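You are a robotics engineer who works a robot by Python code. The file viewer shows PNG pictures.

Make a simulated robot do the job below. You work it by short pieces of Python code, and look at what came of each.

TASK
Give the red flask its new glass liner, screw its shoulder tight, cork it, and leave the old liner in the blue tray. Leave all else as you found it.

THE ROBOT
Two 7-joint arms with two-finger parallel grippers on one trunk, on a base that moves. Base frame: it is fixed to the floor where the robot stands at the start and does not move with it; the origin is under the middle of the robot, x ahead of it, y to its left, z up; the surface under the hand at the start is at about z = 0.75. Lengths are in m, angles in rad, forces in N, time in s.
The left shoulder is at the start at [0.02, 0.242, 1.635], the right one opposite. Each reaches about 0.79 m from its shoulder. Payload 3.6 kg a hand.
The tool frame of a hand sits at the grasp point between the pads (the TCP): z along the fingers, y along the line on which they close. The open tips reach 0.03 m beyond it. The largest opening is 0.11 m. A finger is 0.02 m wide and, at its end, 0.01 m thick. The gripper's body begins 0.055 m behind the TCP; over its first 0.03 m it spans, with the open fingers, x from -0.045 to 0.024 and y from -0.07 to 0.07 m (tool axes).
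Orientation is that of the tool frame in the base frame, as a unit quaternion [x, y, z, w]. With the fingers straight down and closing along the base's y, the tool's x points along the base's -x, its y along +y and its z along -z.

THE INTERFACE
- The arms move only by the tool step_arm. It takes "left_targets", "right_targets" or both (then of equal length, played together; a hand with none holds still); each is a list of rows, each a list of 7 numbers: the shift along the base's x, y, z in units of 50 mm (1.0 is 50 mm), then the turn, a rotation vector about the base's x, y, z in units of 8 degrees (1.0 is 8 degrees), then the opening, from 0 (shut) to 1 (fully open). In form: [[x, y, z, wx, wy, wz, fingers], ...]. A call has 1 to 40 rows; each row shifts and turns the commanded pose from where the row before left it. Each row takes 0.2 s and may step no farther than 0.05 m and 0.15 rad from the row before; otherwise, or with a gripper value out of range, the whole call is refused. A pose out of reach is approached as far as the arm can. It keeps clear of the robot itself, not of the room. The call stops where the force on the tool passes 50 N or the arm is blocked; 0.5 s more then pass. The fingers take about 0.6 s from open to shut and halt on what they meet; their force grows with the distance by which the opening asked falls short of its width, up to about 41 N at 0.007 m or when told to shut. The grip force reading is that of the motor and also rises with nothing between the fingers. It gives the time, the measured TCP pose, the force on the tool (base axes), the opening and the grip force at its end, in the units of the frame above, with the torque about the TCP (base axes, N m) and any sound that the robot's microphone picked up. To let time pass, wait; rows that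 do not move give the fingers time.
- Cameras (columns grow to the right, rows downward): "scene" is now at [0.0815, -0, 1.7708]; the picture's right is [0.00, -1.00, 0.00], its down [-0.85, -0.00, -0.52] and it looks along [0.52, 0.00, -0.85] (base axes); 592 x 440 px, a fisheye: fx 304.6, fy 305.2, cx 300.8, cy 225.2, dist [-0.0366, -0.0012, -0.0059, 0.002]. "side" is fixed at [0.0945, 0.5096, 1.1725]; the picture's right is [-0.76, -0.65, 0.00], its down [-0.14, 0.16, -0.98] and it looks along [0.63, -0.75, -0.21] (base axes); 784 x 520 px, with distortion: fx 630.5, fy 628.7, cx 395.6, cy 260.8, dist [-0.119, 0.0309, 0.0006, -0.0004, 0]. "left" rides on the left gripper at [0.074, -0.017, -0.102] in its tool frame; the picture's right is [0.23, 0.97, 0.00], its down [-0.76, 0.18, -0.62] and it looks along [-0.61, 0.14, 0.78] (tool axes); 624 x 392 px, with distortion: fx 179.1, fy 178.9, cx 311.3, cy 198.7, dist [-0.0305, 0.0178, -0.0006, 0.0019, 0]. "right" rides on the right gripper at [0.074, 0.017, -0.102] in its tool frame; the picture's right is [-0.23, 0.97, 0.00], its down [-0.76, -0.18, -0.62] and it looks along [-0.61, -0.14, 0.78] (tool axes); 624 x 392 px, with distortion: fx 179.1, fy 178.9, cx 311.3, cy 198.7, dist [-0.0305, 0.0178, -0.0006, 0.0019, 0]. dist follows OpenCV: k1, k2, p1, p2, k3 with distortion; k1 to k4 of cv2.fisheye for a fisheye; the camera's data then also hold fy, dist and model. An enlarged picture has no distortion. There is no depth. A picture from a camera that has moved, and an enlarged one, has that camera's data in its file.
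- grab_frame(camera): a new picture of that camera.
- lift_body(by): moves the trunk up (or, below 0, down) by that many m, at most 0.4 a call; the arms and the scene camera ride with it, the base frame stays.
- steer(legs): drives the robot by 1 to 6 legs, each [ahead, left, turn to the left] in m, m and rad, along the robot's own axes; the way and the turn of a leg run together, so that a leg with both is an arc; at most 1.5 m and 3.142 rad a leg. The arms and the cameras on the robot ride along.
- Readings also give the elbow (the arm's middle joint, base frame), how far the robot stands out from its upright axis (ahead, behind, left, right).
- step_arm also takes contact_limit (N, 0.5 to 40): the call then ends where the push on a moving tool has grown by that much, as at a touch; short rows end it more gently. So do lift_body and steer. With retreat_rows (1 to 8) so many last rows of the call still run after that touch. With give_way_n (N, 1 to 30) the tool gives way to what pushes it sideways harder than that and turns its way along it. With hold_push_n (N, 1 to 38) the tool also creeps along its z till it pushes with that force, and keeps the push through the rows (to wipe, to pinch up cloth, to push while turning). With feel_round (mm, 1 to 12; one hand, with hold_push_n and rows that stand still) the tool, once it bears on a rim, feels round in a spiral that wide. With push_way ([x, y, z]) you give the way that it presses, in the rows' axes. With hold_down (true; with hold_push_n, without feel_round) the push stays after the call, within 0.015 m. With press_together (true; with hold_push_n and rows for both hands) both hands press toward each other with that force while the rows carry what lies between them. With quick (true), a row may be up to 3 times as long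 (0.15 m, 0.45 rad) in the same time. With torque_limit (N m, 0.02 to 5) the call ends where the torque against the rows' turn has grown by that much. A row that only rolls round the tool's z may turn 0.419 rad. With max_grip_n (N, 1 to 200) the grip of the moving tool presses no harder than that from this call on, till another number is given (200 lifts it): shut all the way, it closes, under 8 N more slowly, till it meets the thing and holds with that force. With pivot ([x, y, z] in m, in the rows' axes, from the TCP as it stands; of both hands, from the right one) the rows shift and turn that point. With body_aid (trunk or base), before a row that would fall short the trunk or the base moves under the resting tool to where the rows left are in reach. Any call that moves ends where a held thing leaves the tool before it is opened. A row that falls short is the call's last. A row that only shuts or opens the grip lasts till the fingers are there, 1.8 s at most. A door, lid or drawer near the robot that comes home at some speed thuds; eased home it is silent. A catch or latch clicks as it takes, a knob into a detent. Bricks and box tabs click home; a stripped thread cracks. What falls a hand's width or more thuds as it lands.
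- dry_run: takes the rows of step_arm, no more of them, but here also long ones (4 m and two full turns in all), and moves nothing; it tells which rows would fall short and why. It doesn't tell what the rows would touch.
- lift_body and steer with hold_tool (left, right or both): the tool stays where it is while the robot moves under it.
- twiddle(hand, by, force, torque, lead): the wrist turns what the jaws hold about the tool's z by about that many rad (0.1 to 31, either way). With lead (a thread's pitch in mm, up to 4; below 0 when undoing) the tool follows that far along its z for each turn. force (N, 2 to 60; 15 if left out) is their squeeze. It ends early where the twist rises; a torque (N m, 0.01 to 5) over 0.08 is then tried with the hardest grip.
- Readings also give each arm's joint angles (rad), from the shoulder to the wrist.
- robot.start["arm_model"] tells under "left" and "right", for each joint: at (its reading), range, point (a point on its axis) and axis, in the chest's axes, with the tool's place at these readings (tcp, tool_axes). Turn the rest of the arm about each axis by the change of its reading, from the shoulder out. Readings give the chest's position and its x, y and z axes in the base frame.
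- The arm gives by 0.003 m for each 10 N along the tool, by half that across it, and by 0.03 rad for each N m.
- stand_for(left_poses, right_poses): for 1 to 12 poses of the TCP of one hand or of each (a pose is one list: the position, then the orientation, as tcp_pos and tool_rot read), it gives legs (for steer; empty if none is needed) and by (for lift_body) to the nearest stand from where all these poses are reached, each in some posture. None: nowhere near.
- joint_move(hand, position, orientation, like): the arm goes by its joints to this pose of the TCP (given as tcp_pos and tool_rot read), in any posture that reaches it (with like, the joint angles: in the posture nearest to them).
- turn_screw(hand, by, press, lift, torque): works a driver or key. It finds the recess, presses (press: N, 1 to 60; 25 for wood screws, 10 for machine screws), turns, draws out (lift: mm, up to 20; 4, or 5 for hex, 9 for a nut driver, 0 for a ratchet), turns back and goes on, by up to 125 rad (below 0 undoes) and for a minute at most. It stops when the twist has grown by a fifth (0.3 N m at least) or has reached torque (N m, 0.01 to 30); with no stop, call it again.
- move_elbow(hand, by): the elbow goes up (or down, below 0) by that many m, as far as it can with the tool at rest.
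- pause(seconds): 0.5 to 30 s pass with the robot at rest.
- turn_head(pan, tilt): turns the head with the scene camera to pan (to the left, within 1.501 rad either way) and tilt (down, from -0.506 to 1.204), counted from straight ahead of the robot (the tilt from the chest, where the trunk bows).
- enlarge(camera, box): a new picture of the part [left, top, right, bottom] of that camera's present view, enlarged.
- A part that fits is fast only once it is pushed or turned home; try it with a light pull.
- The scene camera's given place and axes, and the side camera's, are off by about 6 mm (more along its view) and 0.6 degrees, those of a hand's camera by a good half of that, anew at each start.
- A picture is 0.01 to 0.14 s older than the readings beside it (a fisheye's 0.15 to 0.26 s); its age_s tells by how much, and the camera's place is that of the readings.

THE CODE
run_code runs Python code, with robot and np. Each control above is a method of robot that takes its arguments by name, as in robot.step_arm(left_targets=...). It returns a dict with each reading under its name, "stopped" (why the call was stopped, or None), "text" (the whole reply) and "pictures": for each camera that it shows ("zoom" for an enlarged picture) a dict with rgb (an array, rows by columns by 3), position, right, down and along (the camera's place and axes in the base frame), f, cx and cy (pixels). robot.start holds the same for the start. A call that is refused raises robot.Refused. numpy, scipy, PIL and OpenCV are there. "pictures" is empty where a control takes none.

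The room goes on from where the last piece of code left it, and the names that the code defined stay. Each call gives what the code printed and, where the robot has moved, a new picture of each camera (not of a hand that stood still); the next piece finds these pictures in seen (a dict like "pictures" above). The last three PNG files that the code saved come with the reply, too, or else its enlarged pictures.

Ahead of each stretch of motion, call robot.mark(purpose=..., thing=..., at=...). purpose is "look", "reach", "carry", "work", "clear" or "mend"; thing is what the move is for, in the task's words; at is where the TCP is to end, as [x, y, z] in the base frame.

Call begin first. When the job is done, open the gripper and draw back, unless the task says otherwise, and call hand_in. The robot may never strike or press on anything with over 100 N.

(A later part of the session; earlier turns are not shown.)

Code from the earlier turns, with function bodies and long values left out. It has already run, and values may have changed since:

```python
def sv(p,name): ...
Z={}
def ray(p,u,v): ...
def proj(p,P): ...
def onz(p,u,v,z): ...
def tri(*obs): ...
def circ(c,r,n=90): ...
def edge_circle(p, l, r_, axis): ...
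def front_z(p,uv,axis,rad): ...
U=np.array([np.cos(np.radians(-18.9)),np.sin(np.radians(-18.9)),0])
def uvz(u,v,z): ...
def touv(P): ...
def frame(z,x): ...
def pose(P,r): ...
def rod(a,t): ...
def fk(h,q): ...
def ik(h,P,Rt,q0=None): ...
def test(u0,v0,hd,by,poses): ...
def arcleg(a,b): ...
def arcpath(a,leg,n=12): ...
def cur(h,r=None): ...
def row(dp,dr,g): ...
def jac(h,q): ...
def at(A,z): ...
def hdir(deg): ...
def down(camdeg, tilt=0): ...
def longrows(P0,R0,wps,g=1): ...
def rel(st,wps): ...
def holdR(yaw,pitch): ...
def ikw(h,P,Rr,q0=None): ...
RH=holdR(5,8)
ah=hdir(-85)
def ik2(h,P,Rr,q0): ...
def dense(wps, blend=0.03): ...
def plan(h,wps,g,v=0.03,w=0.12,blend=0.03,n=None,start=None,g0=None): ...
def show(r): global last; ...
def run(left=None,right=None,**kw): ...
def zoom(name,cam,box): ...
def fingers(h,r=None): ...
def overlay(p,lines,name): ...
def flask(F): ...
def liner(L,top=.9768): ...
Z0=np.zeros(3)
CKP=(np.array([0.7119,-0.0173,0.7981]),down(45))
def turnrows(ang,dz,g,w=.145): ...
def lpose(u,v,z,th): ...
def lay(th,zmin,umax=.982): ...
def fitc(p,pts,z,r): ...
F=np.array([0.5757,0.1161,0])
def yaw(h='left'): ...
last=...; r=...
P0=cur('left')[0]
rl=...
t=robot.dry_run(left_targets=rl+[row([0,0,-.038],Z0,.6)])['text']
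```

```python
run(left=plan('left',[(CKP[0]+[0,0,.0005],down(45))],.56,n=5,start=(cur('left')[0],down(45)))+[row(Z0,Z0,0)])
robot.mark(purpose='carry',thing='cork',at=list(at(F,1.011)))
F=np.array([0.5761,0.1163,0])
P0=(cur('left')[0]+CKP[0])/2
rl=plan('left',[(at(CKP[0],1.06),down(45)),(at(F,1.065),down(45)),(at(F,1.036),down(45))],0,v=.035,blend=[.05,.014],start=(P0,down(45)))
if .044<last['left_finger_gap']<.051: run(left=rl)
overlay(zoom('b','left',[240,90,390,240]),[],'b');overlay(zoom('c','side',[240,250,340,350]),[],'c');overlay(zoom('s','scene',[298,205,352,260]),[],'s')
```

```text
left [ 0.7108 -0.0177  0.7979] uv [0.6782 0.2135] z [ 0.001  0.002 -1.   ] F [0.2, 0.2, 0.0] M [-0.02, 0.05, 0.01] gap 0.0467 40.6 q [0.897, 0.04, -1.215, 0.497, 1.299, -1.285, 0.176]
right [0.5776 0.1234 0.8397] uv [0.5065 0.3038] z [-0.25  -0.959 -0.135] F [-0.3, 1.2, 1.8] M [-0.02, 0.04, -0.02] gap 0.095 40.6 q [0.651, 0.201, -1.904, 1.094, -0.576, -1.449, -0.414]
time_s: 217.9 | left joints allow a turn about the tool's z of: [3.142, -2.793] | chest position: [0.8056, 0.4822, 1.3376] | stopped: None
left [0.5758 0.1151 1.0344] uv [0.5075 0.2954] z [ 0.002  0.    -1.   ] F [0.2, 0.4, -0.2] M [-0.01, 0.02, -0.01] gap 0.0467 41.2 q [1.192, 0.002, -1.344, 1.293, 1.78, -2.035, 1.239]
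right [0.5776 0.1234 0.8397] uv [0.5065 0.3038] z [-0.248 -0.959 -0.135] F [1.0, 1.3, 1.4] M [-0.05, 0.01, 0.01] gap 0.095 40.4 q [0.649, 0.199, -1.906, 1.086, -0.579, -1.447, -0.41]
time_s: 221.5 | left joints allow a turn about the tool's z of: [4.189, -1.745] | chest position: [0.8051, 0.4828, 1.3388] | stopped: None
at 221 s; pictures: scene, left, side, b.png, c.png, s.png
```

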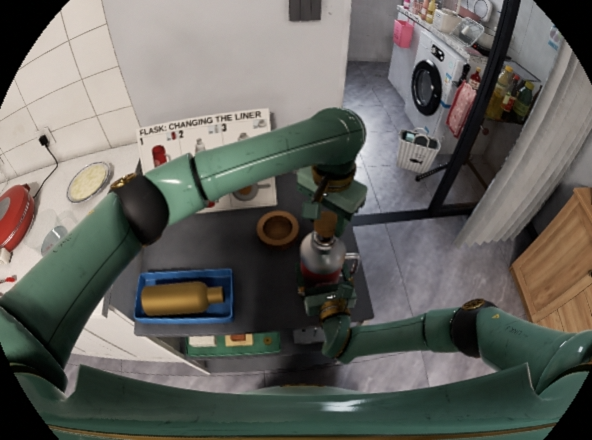

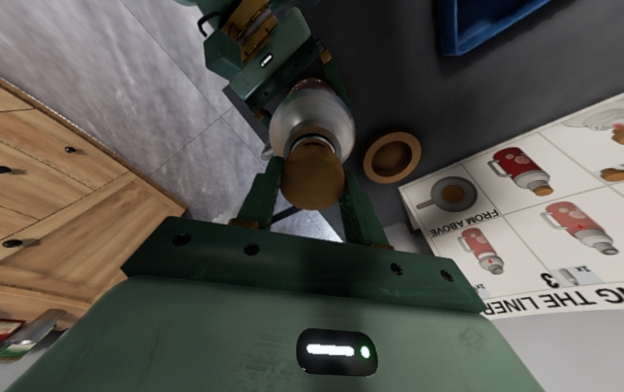

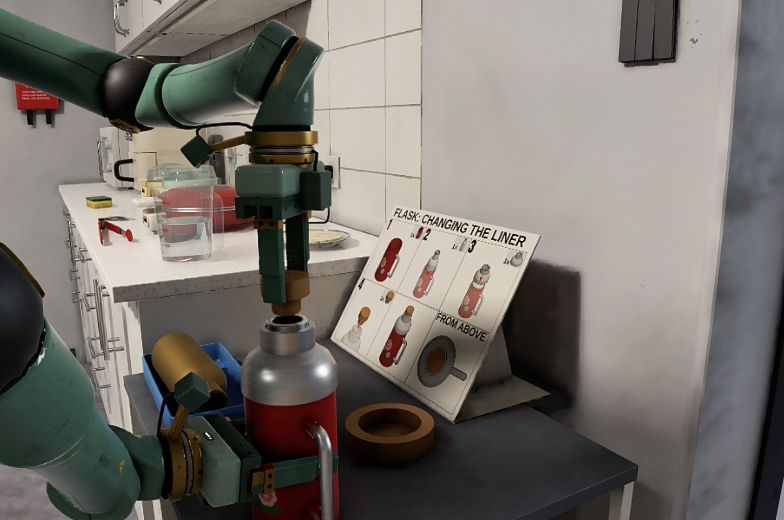

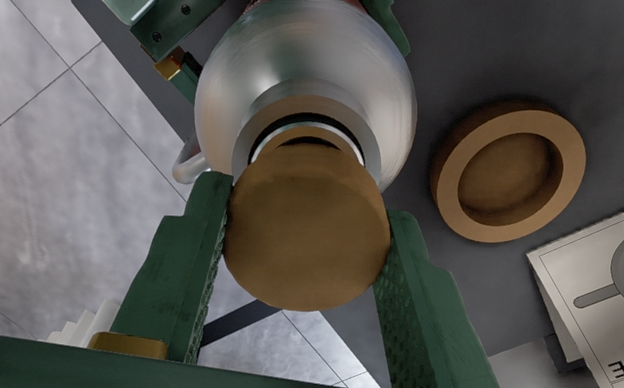

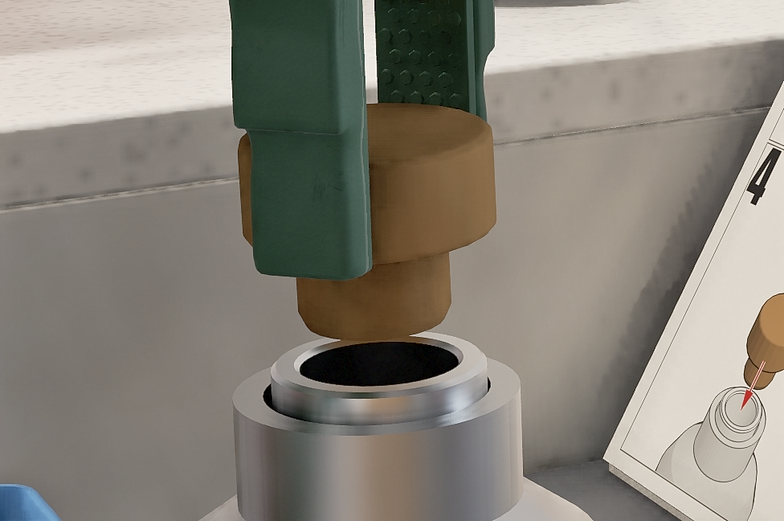

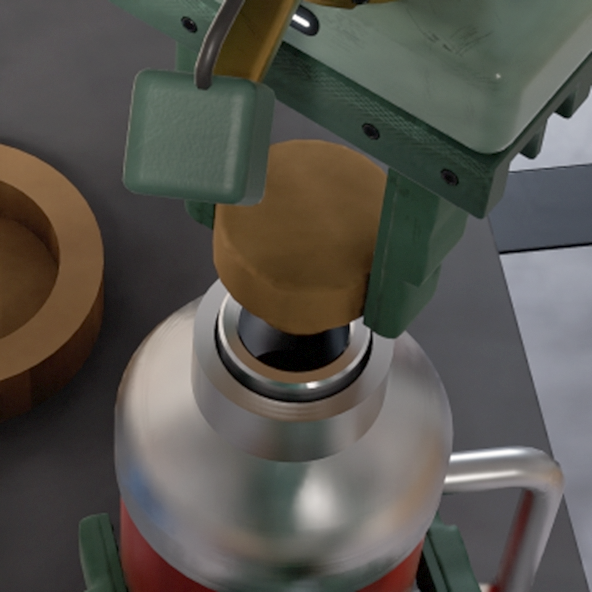

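```python
a=fitc(Z['s'],[(218,330),(240,376),(297,396),(345,380)],.979,.0208);b=fitc(Z['s'],[(215,225),(270,146),(310,140),(360,153)],1.022,.024);print(a,b,a[0]-b[0])
a2=fitc(Z['b'],[(249,160),(272,129),(308,121),(340,130),(364,160)],.9785,.0208);b2=fitc(Z['b'],[(222,245),(250,294),(305,311),(360,295),(390,245)],1.022,.024);print(a2,b2,a2[0]-b2[0])
ty=down(45).apply([0,1,0]);e=float(np.clip((a2[0]-b2[0])@ty[:2],-.001,.001));print('along closing axis',e,(a[0]-b[0])@U[:2])
d=np.array([-.00045,-.0004,0])+ty*e*.8
rl=[row(d+[0,0,-.002],Z0,0)]+[row([0,0,-.002],Z0,0)]*15
run(left=rl,contact_limit=10)
overlay(zoom('b','left',[240,90,390,240]),[],'b');overlay(zoom('c','side',[230,285,350,415]),[],'c')
```

```text
(array([0.5794, 0.1231]), array([-0.3,  0.2,  0.1, -0.3])) (array([0.5748, 0.1166]), array([ 0.4, -0.3,  0. ,  0.4])) [0.0046 0.0065]
(array([0.5751, 0.1162]), array([ 1. ,  0.3, -0.7, -0.1,  1.3])) (array([0.5702, 0.1125]), array([ 1.9,  0.6, -0.2,  0.5,  1.9])) [0.0049 0.0036]
along closing axis -0.001 0.0022401546976550733
left [0.5748 0.1148 1.0085] uv [0.5066 0.2948] z [ 0.002  0.    -1.   ] F [0.5, -0.4, 0.5] M [0.0, 0.02, -0.01] gap 0.0467 41.1 q [1.145, -0.01, -1.353, 1.246, 1.703, -1.976, 1.178]
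right [0.5775 0.1234 0.8397] uv [0.5064 0.3038] z [-0.248 -0.959 -0.135] F [-0.4, 0.1, 2.1] M [0.08, -0.09, 0.18] gap 0.095 40.3 q [0.649, 0.199, -1.906, 1.086, -0.579, -1.447, -0.41]
time_s: 225.4 | left joints allow a turn about the tool's z of: [4.189, -1.92] | chest position: [0.8052, 0.4829, 1.3387] | stopped in row 16 (left hand): the force on the tool changed by as much as was asked; the commanded pose now lies on the row's line, as far along as the tool got | stopped: stopped in row 16 (left hand): the force on the tool changed by as much as was asked; the commanded pose now lies on the row's line, as far along as the tool got
at 225 s; pictures: scene, left, side, b.png, c.png
```

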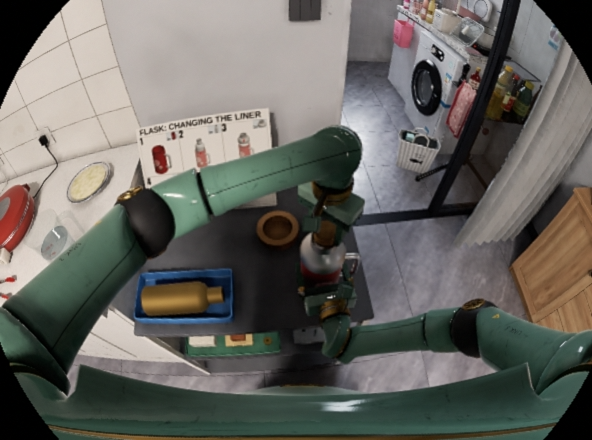

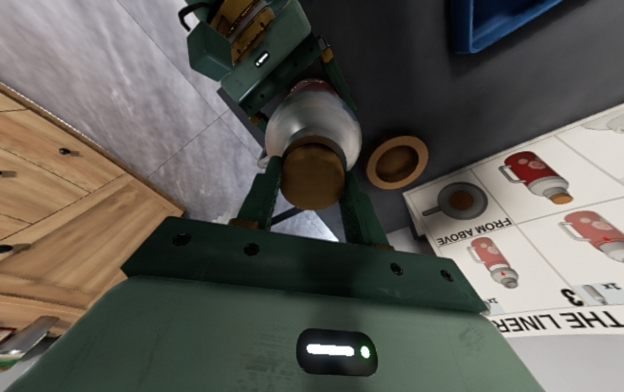

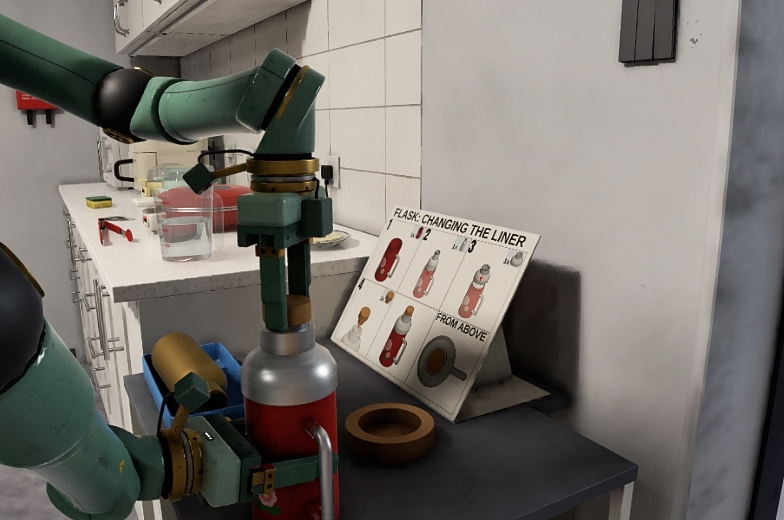

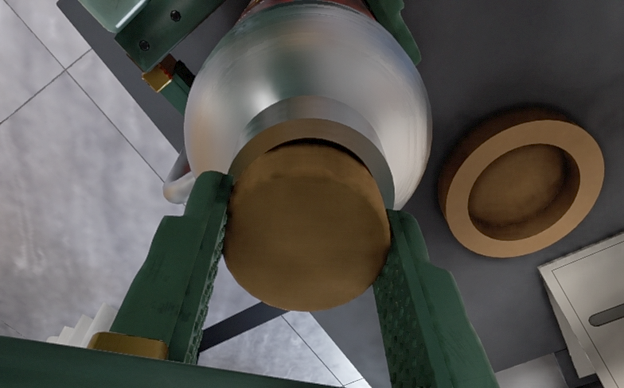

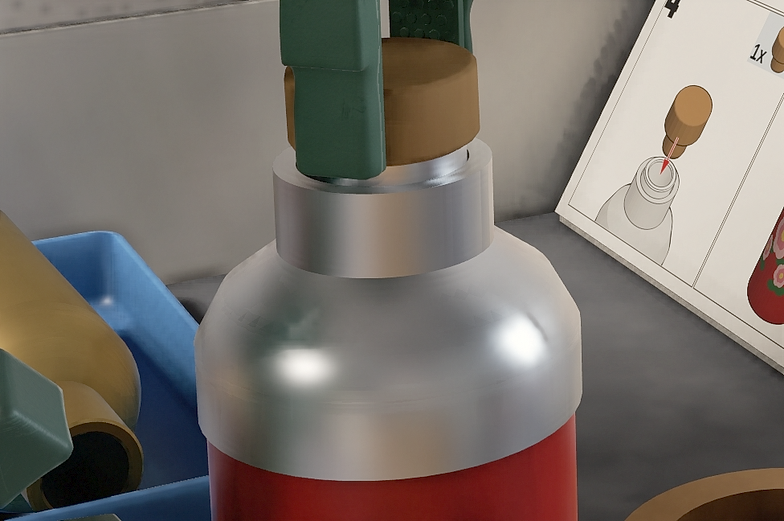

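```python
robot.mark(purpose='work',thing='cork',at=list(cur('left')[0]))
zoom('c0','side',[250,280,330,350])
run(left=[row([0,0,-.0022],Z0,0)]*3+[row(Z0,Z0,0)]*2)
zoom('c1','side',[250,280,330,350])
run(left=[row([0,0,.0022],Z0,0)]*3+[row([0,0,.0018],Z0,0)]+[row(Z0,Z0,0)]*2)
zoom('c2','side',[250,280,330,350])
```

```text
left [0.5743 0.115  1.0082] uv [0.5061 0.2948] z [ 0.001  0.006 -1.   ] F [3.8, -1.1, 15.9] M [0.28, -0.11, -0.02] gap 0.0467 40.7 q [1.143, -0.016, -1.349, 1.236, 1.705, -1.972, 1.168]
right [0.5776 0.123  0.8387] uv [0.5066 0.3035] z [-0.25  -0.959 -0.135] F [-1.2, 0.4, 1.0] M [-0.04, -0.02, 0.01] gap 0.095 40.5 q [0.649, 0.197, -1.906, 1.082, -0.579, -1.445, -0.407]
time_s: 226.5 | left_mean force: [2.11, -0.48, 15.63] | right_mean force: [-1.32, -0.39, 0.44] | left joints allow a turn about the tool's z of: [4.189, -1.92] | chest position: [0.8053, 0.4827, 1.3378] | stopped: None
left [0.5738 0.1161 1.0116] uv [0.5053 0.2957] z [ 0.002 -0.001 -1.   ] F [0.2, -0.2, -0.8] M [-0.02, -0.04, 0.0] gap 0.0467 41.2 q [1.147, -0.01, -1.354, 1.251, 1.707, -1.977, 1.183]
right [0.5777 0.1229 0.8387] uv [0.5067 0.3034] z [-0.251 -0.959 -0.134] F [0.1, 0.7, 1.3] M [-0.05, 0.03, 0.03] gap 0.095 40.8 q [0.649, 0.199, -1.906, 1.087, -0.579, -1.449, -0.41]
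time_s: 227.8 | left_mean force: [0.2, -0.33, -0.66] | right_mean force: [-0.51, 0.44, 1.63] | left joints allow a turn about the tool's z of: [4.189, -1.92] | chest position: [0.804, 0.4829, 1.338] | stopped: None
at 228 s; pictures: scene, side, c0.png, c1.png, c2.png
```

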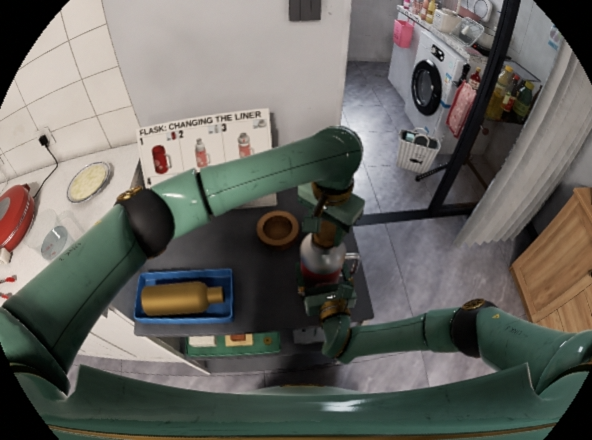

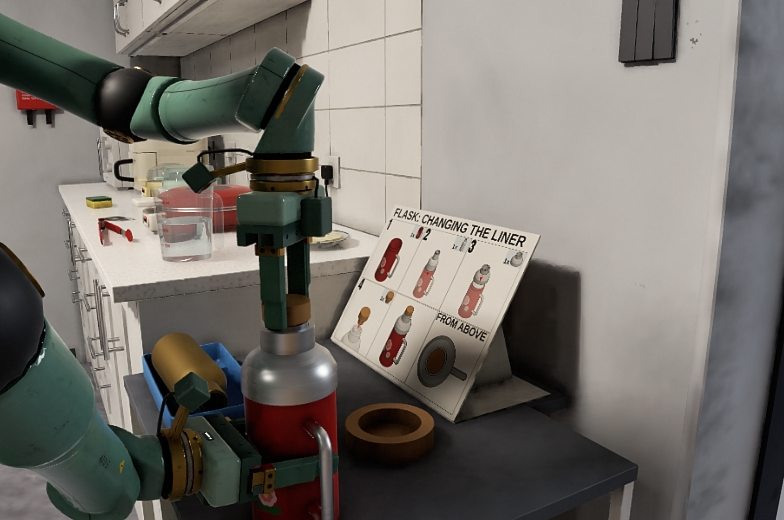

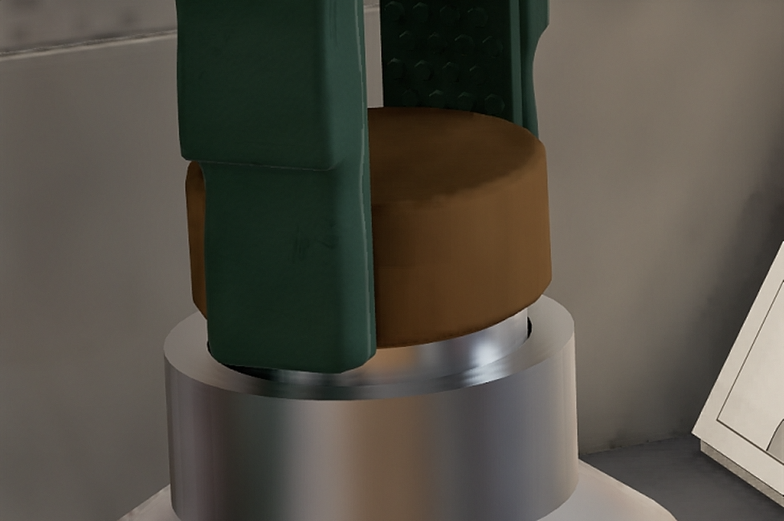

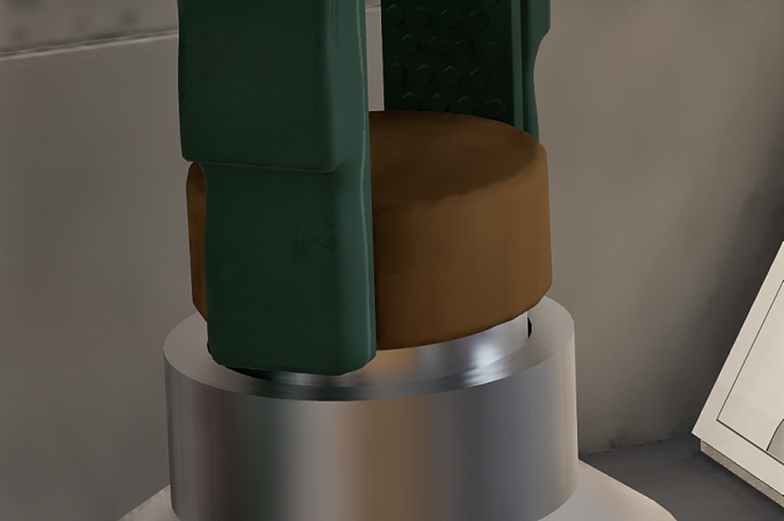

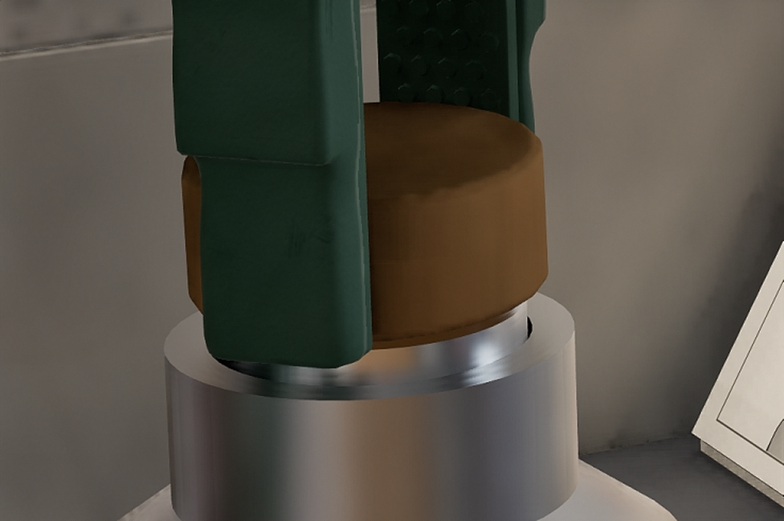

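```python
run(left=[row([0,0,.002],Z0,0)]*2+[row([0,0,.004],Z0,0)]*4,contact_limit=3)
overlay(zoom('b','left',[240,90,390,240]),[],'b');overlay(zoom('c','side',[240,250,340,350]),[],'c')
```

```text
left [0.5735 0.1174 1.0317] uv [0.5046 0.2968] z [ 0.002  0.    -1.   ] F [-0.4, 0.8, 0.1] M [-0.01, -0.01, 0.0] gap 0.0467 40.6 q [1.187, -0.003, -1.349, 1.285, 1.768, -2.021, 1.229]
right [0.5777 0.1229 0.8387] uv [0.5067 0.3034] z [-0.249 -0.959 -0.134] F [-0.8, 0.2, 1.8] M [-0.05, 0.02, 0.0] gap 0.095 40.4 q [0.649, 0.199, -1.906, 1.086, -0.579, -1.447, -0.41]
time_s: 229.4 | left joints allow a turn about the tool's z of: [4.189, -1.745] | chest position: [0.804, 0.4829, 1.3381] | stopped: None
at 229 s; pictures: scene, left, side, b.png, c.png
```

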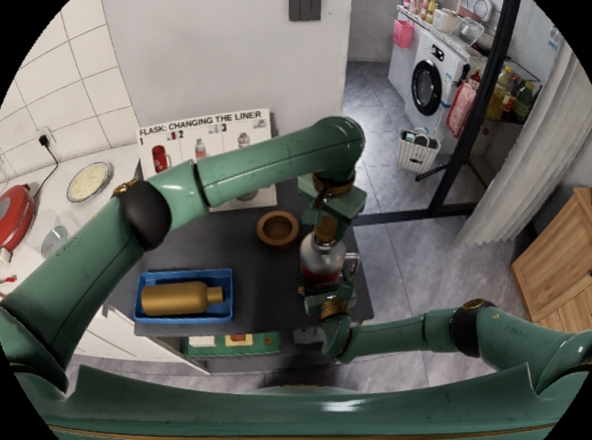

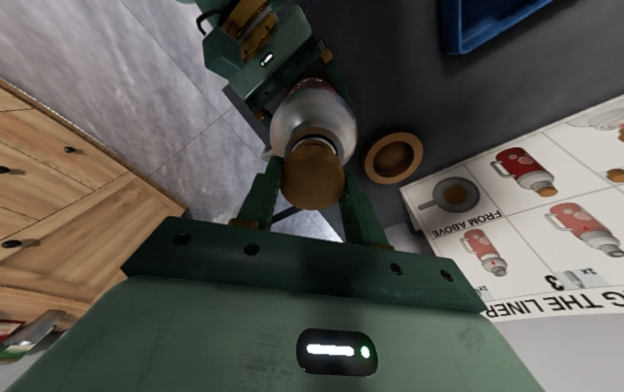

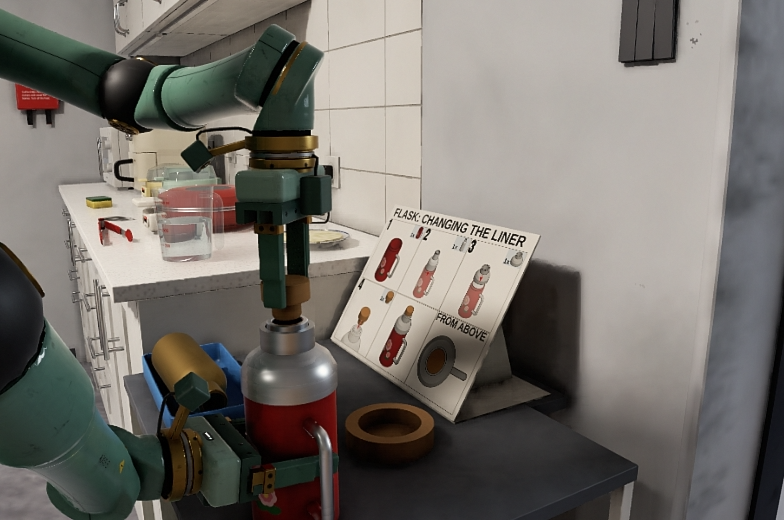

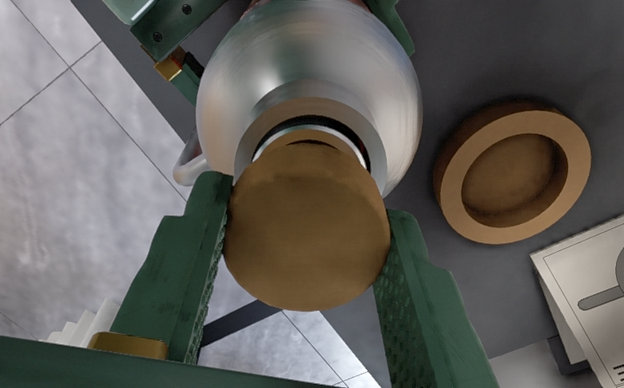

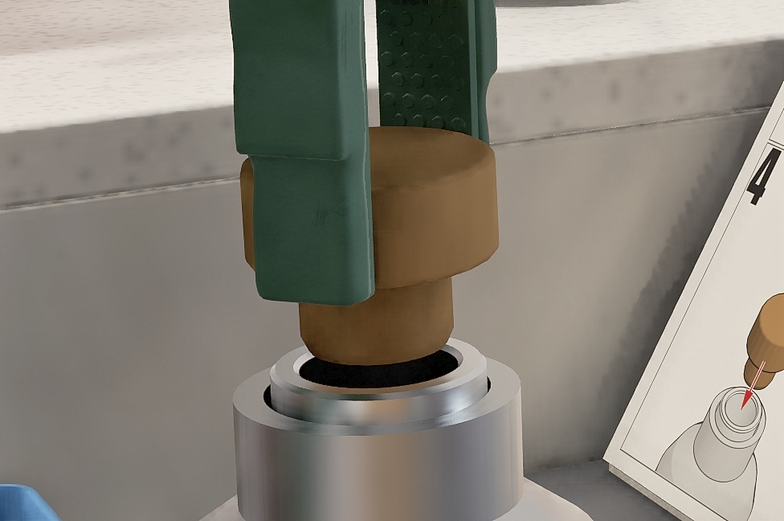

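```python
w=np.array([.014,0,0]);d=ty*.0006-np.cross(w,[0,0,-.035])
rl=[row(d+[0,0,-.002],w,0)]+[row([0,0,-.003],Z0,0)]*6+[row([0,0,-.002],Z0,0)]*7+[row(Z0,Z0,0)]*3
run(left=rl)
zoom('c1','side',[250,280,330,350]);overlay(zoom('b','left',[240,90,390,240]),[],'b')
```

```text
left [0.5735 0.1152 1.0089] uv [0.5053 0.2948] z [-0.004  0.016 -1.   ] F [4.2, 0.3, 27.7] M [0.14, -0.09, 0.07] gap 0.0467 40.9 q [1.143, -0.014, -1.346, 1.227, 1.707, -1.963, 1.152]
right [0.5776 0.123  0.8387] uv [0.5066 0.3035] z [-0.247 -0.96  -0.132] F [-1.8, -2.4, -0.1] M [0.29, -0.02, -0.01] gap 0.095 40.5 q [0.649, 0.197, -1.906, 1.08, -0.581, -1.443, -0.405]
time_s: 232.9 | left_mean force: [3.49, 0.02, 26.53] | right_mean force: [-2.52, -1.5, -0.2] | left joints allow a turn about the tool's z of: [4.014, -1.92] | chest position: [0.8062, 0.4834, 1.3382] | stopped: None
at 233 s; pictures: scene, left, side, c1.png, b.png
```

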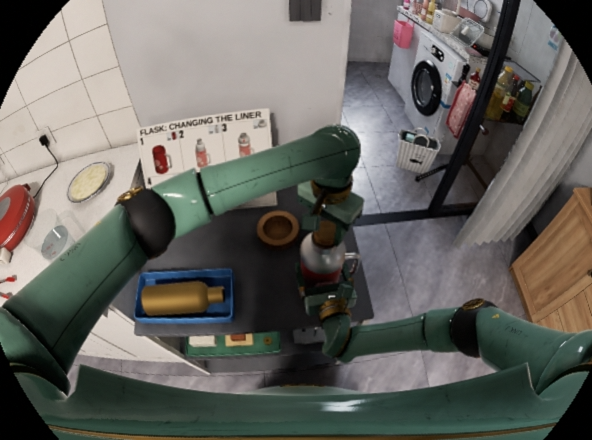

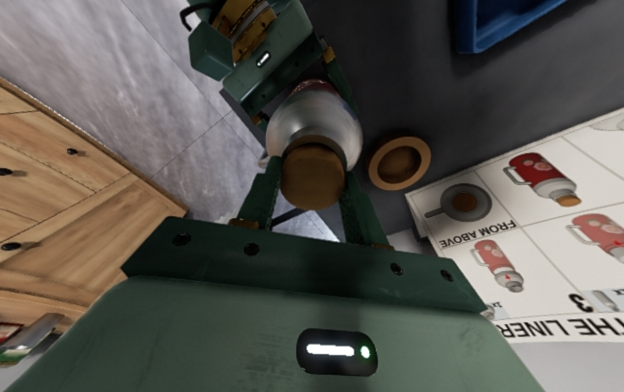

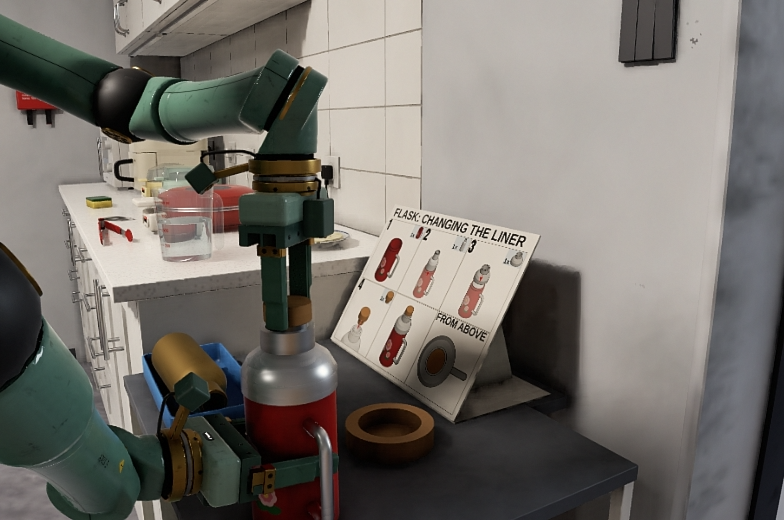

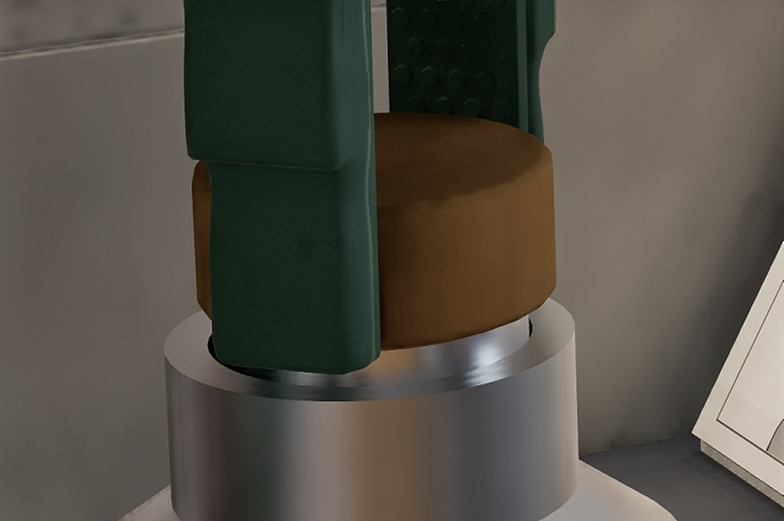

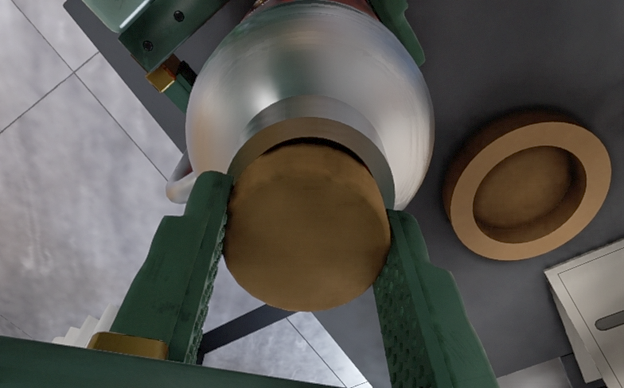

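```python
run(left=[row([.0001,.0001,.00255],Z0,0)]*4+[row(Z0,Z0,0)]*3)
zoom('c0','side',[250,280,330,350])
fz=last['left_mean force'][2];dz=max(.0005,(fz+2.2)/2400);print(dz)
run(left=[row([0,0,dz],Z0,0)]+[row(Z0,Z0,0)]*3)
zoom('c2','side',[250,280,330,350])
```

```text
left [0.5744 0.1165 1.0087] uv [0.5057 0.2963] z [-0.001  0.012 -1.   ] F [-0.6, -0.9, 3.3] M [0.01, 0.08, 0.0] gap 0.0467 40.7 q [1.145, -0.007, -1.351, 1.243, 1.712, -1.969, 1.168]
right [0.5776 0.1229 0.8387] uv [0.5066 0.3034] z [-0.25  -0.959 -0.137] F [-0.7, -0.4, -0.2] M [-0.06, 0.06, -0.03] gap 0.095 40.3 q [0.649, 0.197, -1.906, 1.086, -0.579, -1.449, -0.41]
time_s: 234.4 | left_mean force: [-0.61, -0.46, 3.22] | right_mean force: [-0.57, 0.35, 0.42] | left joints allow a turn about the tool's z of: [4.189, -1.92] | chest position: [0.8048, 0.4827, 1.3383] | stopped: None
0.002258333333333333
left [0.5752 0.1178 1.0096] uv [0.506  0.2978] z [ 0.006  0.012 -1.   ] F [-0.4, -0.8, -1.0] M [-0.02, -0.02, 0.01] gap 0.0467 40.8 q [1.148, -0.009, -1.353, 1.244, 1.717, -1.974, 1.173]
right [0.5776 0.1229 0.8387] uv [0.5066 0.3034] z [-0.25  -0.959 -0.137] F [0.6, 1.5, 1.0] M [-0.03, 0.04, -0.02] gap 0.095 40.5 q [0.649, 0.199, -1.906, 1.086, -0.579, -1.449, -0.408]
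time_s: 235.3 | left_mean force: [-0.06, -0.09, 0.13] | right_mean force: [-0.05, 0.71, 0.98] | left joints allow a turn about the tool's z of: [4.189, -1.92] | chest position: [0.8048, 0.4825, 1.3384] | stopped: None
at 235 s; pictures: scene, side, c0.png, c2.png
```

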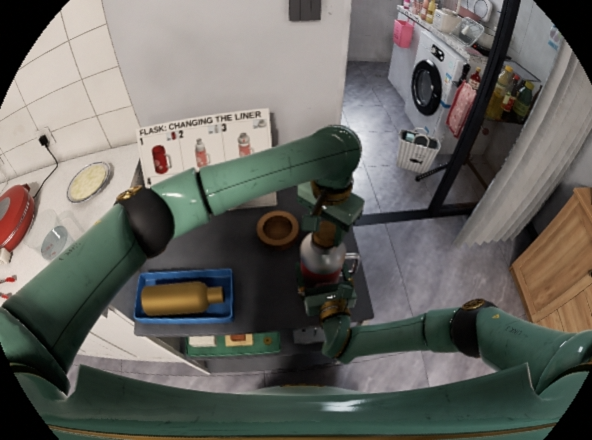

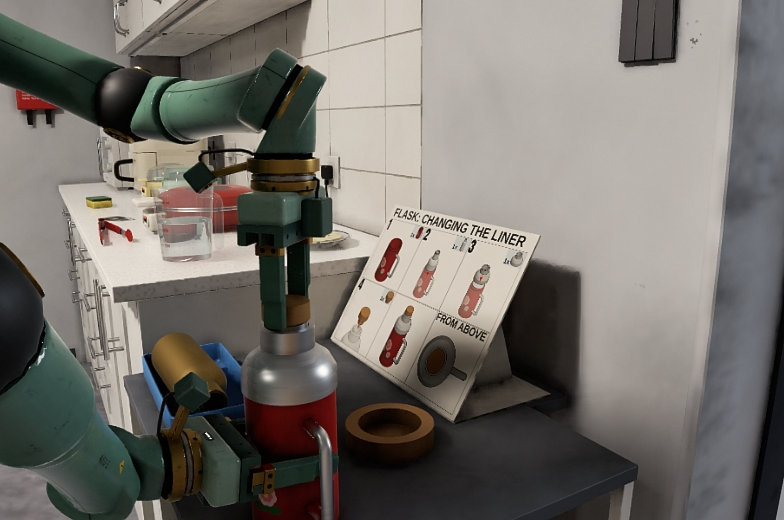

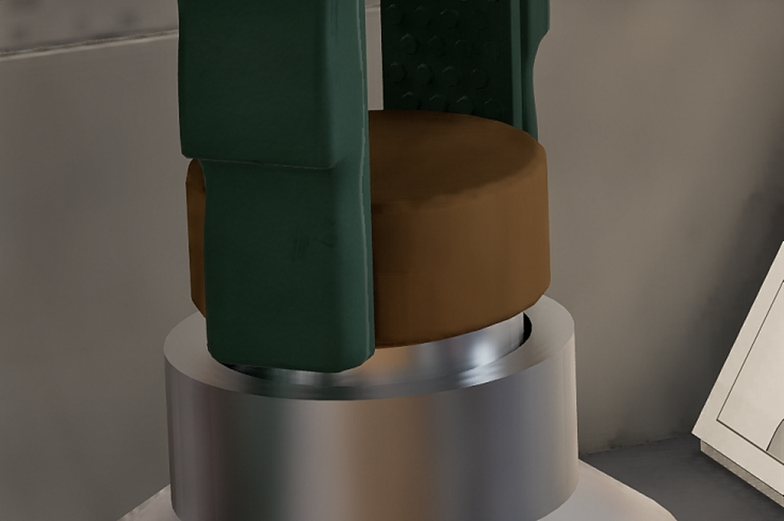

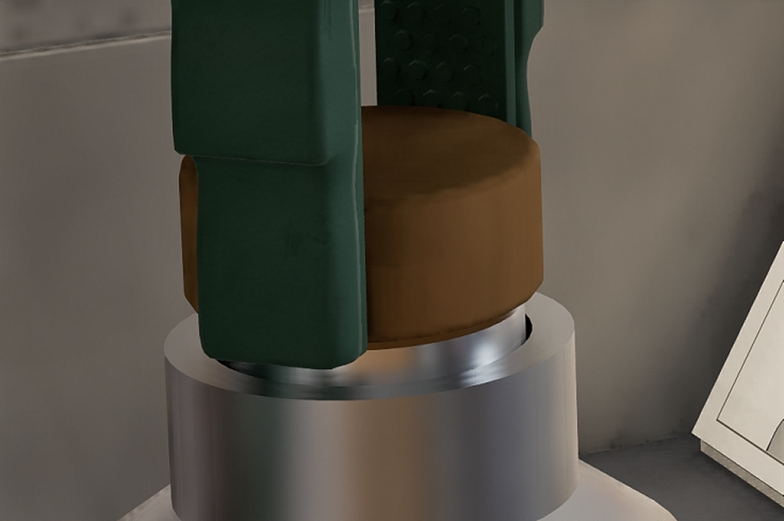

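```python
rl=[row([0,0,d],Z0,0) for d in[.003,.006,.007,.006,.003]]+[row([-.0001,-.0002,0],Z0,0)]+[row([0,0,-d],Z0,0) for d in[.003,.004,.005,.005,.004,.003]+[.002]*7+[.0015]]+[row(Z0,Z0,0)]*3
run(left=rl)
zoom('c1','side',[250,280,330,350])
fz=last['left_mean force'][2];dz=(fz-3)/2300
run(left=[row([0,0,dz/4],Z0,0)]*4)
zoom('c0','side',[250,280,330,350])
```

```text
left [0.5731 0.1161 1.0089] uv [0.5046 0.2955] z [-0.003  0.014 -1.   ] F [4.4, -0.6, 31.8] M [0.13, -0.12, 0.0] gap 0.0467 41.2 q [1.147, -0.012, -1.351, 1.23, 1.709, -1.962, 1.155]
right [0.5776 0.123  0.8387] uv [0.5066 0.3035] z [-0.249 -0.959 -0.134] F [-2.1, -1.8, -0.1] M [0.0, -0.03, 0.01] gap 0.095 41.0 q [0.649, 0.195, -1.906, 1.079, -0.581, -1.443, -0.405]
time_s: 240.0 | left_mean force: [3.46, -0.81, 31.32] | right_mean force: [-2.69, -1.74, -0.19] | left joints allow a turn about the tool's z of: [4.014, -1.92] | chest position: [0.8065, 0.4826, 1.338] | stopped: None
left [0.5734 0.1162 1.0091] uv [0.5048 0.2957] z [-0.001  0.012 -1.   ] F [0.1, -1.2, 2.9] M [-0.04, 0.05, 0.03] gap 0.0467 40.5 q [1.148, -0.007, -1.354, 1.244, 1.714, -1.965, 1.168]
right [0.5776 0.123  0.8387] uv [0.5066 0.3035] z [-0.246 -0.96  -0.137] F [-1.4, 1.8, 0.3] M [-0.09, -0.01, 0.04] gap 0.095 40.3 q [0.649, 0.199, -1.906, 1.087, -0.579, -1.449, -0.41]
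time_s: 241.0 | left joints allow a turn about the tool's z of: [4.189, -1.92] | chest position: [0.8051, 0.482, 1.3376] | stopped: None
at 241 s; pictures: scene, side, c1.png, c0.png
```

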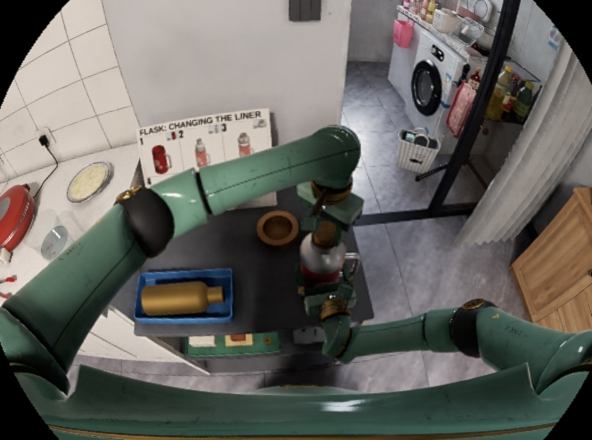

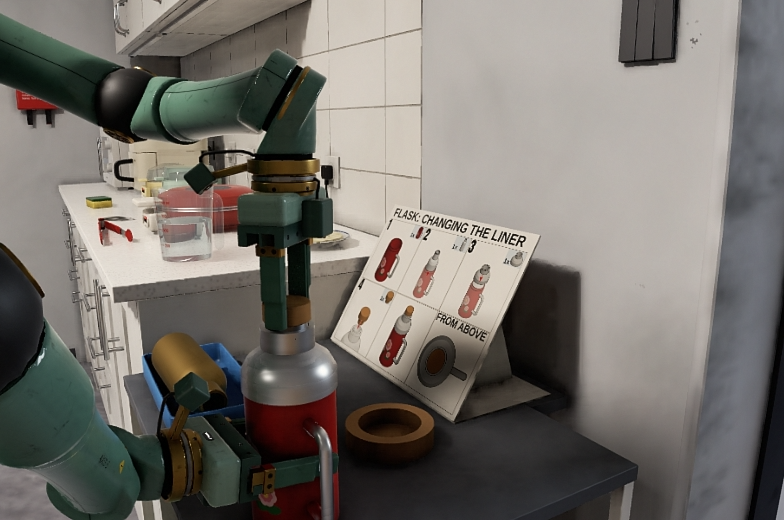

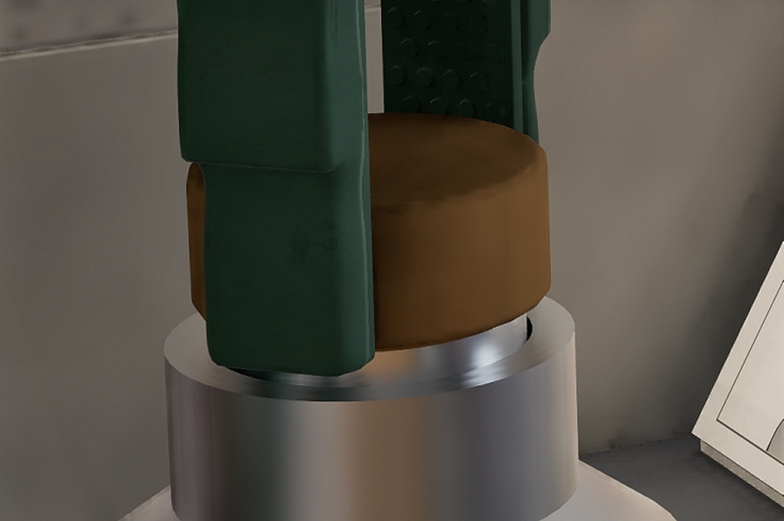

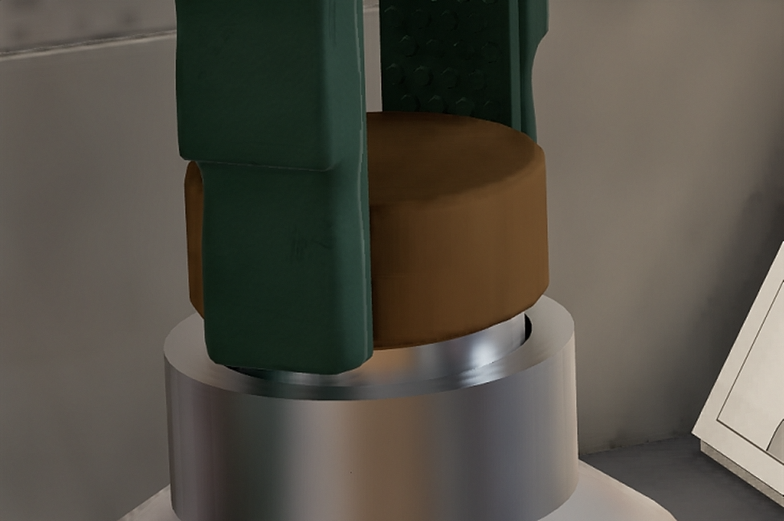

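```python
PL,RL=cur('left');PR,RR=cur('right')
rl=plan('left',[(PL+[0,0,.07],down(45)),(uvz(.60,.35,1.13),down(45))],.7,n=13,blend=.03)
rr=plan('right',[(PR-ah*.10+[0,0,.004],RH),(uvz(.40,.45,.90),RH)],1,n=13,blend=.02)
t=robot.dry_run(left_targets=rl,right_targets=rr)['text'];print(t)
robot.mark(purpose='clear',thing='red flask',at=list(uvz(.60,.35,1.13)))
if t.startswith('every'):
    run(left=[row(Z0,Z0,.7)],right=[row(Z0,Z0,1)])
    if last['right_finger_gap']>.107 and last['left_finger_gap']>.06: run(left=rl,right=rr)
zoom('c','side',[230,285,350,415]);zoom('f','side',[100,190,560,520]);overlay(zoom('t','scene',[110,100,390,370]),[],'t')
```

```text
every row is in reach
left [0.5757 0.1146 1.0088] uv [0.5075 0.2949] z [ 0.001  0.013 -1.   ] F [0.3, -0.2, 0.1] M [0.04, 0.03, -0.02] gap 0.0764 0.1 q [1.147, -0.007, -1.356, 1.241, 1.71, -1.963, 1.164]
right [0.5775 0.1226 0.8384] uv [0.5067 0.3031] z [-0.249 -0.959 -0.138] F [0.9, 0.7, -0.1] M [0.0, 0.01, -0.01] gap 0.11 0.1 q [0.649, 0.197, -1.906, 1.084, -0.579, -1.447, -0.408]
time_s: 242.4 | left_mean force: [-0.09, -0.41, 1.34] | right_mean force: [-0.06, 0.25, 0.49] | left joints allow a turn about the tool's z of: [4.189, -1.92] | right joints allow a turn about the tool's z of: [3.665, -2.967] | chest position: [0.805, 0.4818, 1.3378] | stopped: None
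left [0.6811 0.135  1.1297] uv [0.6006 0.3483] z [ 0.001  0.002 -1.   ] F [-0.6, -0.1, -0.3] M [0.02, 0.01, 0.0] gap 0.0764 0.1 q [1.403, 0.353, -1.393, 1.887, 2.157, -2.147, 1.583]
right [0.5242 0.296  0.8986] uv [0.4001 0.4498] z [-0.238 -0.961 -0.139] F [-0.7, -0.6, -1.0] M [0.0, -0.02, 0.02] gap 0.11 0.0 q [0.552, 0.73, -1.976, 1.789, -0.684, -1.742, -0.436]
time_s: 245.4 | left joints allow a turn about the tool's z of: [4.887, -2.443] | right joints allow a turn about the tool's z of: [3.665, -2.967] | chest position: [0.8049, 0.4819, 1.3377] | stopped: None
at 245 s; pictures: scene, right, left, side, c.png, f.png, t.png
```

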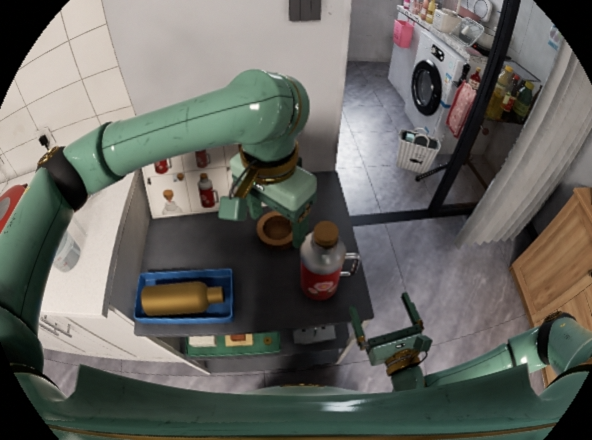

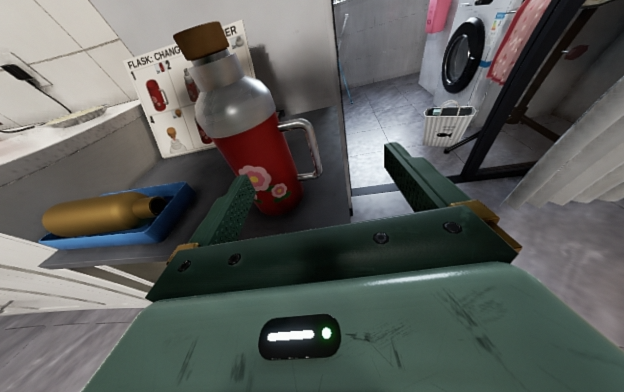

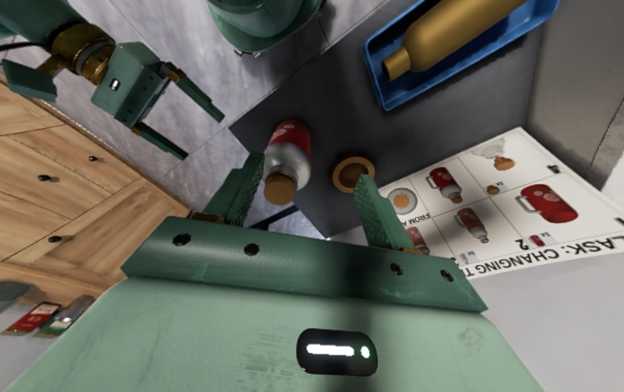

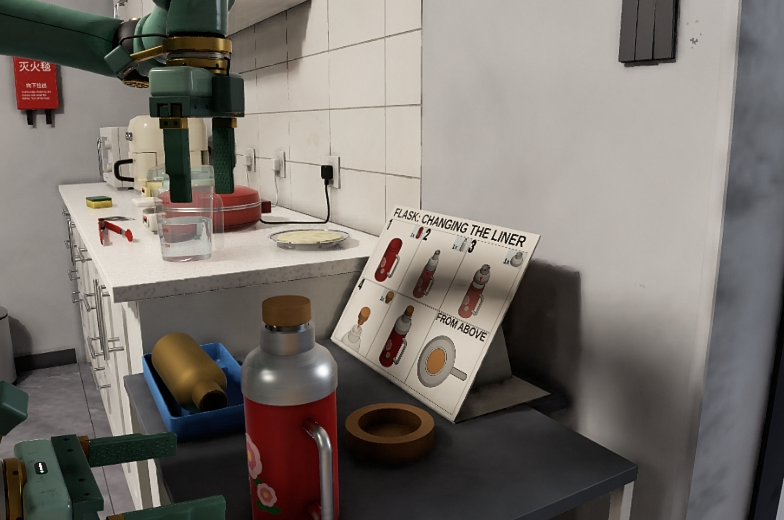

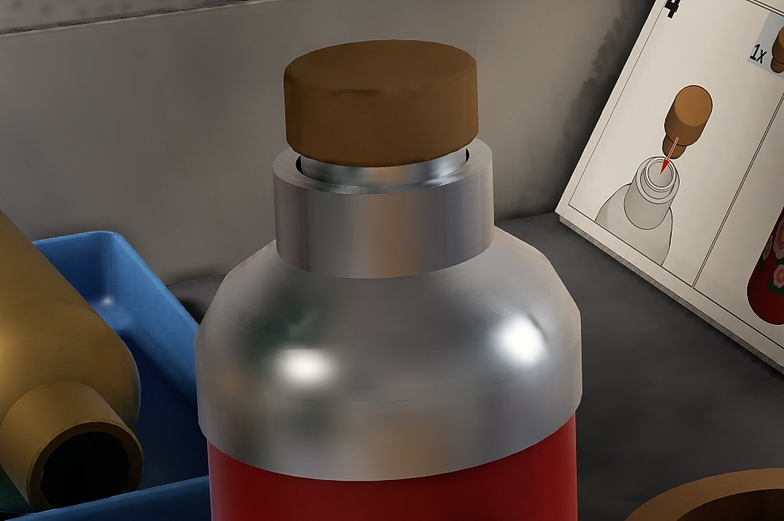

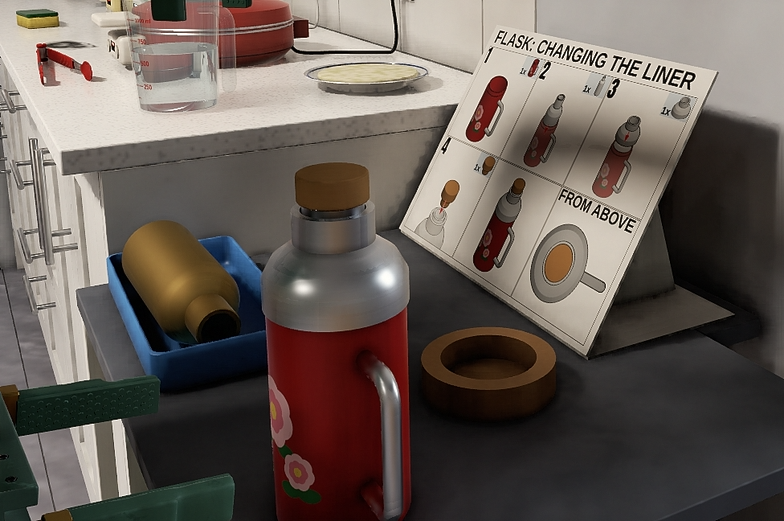

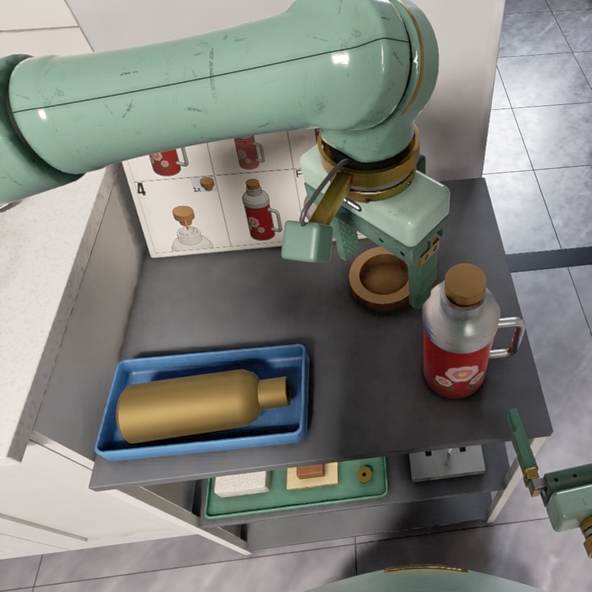

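Request:
hand_in()

```text
Handed in.
```

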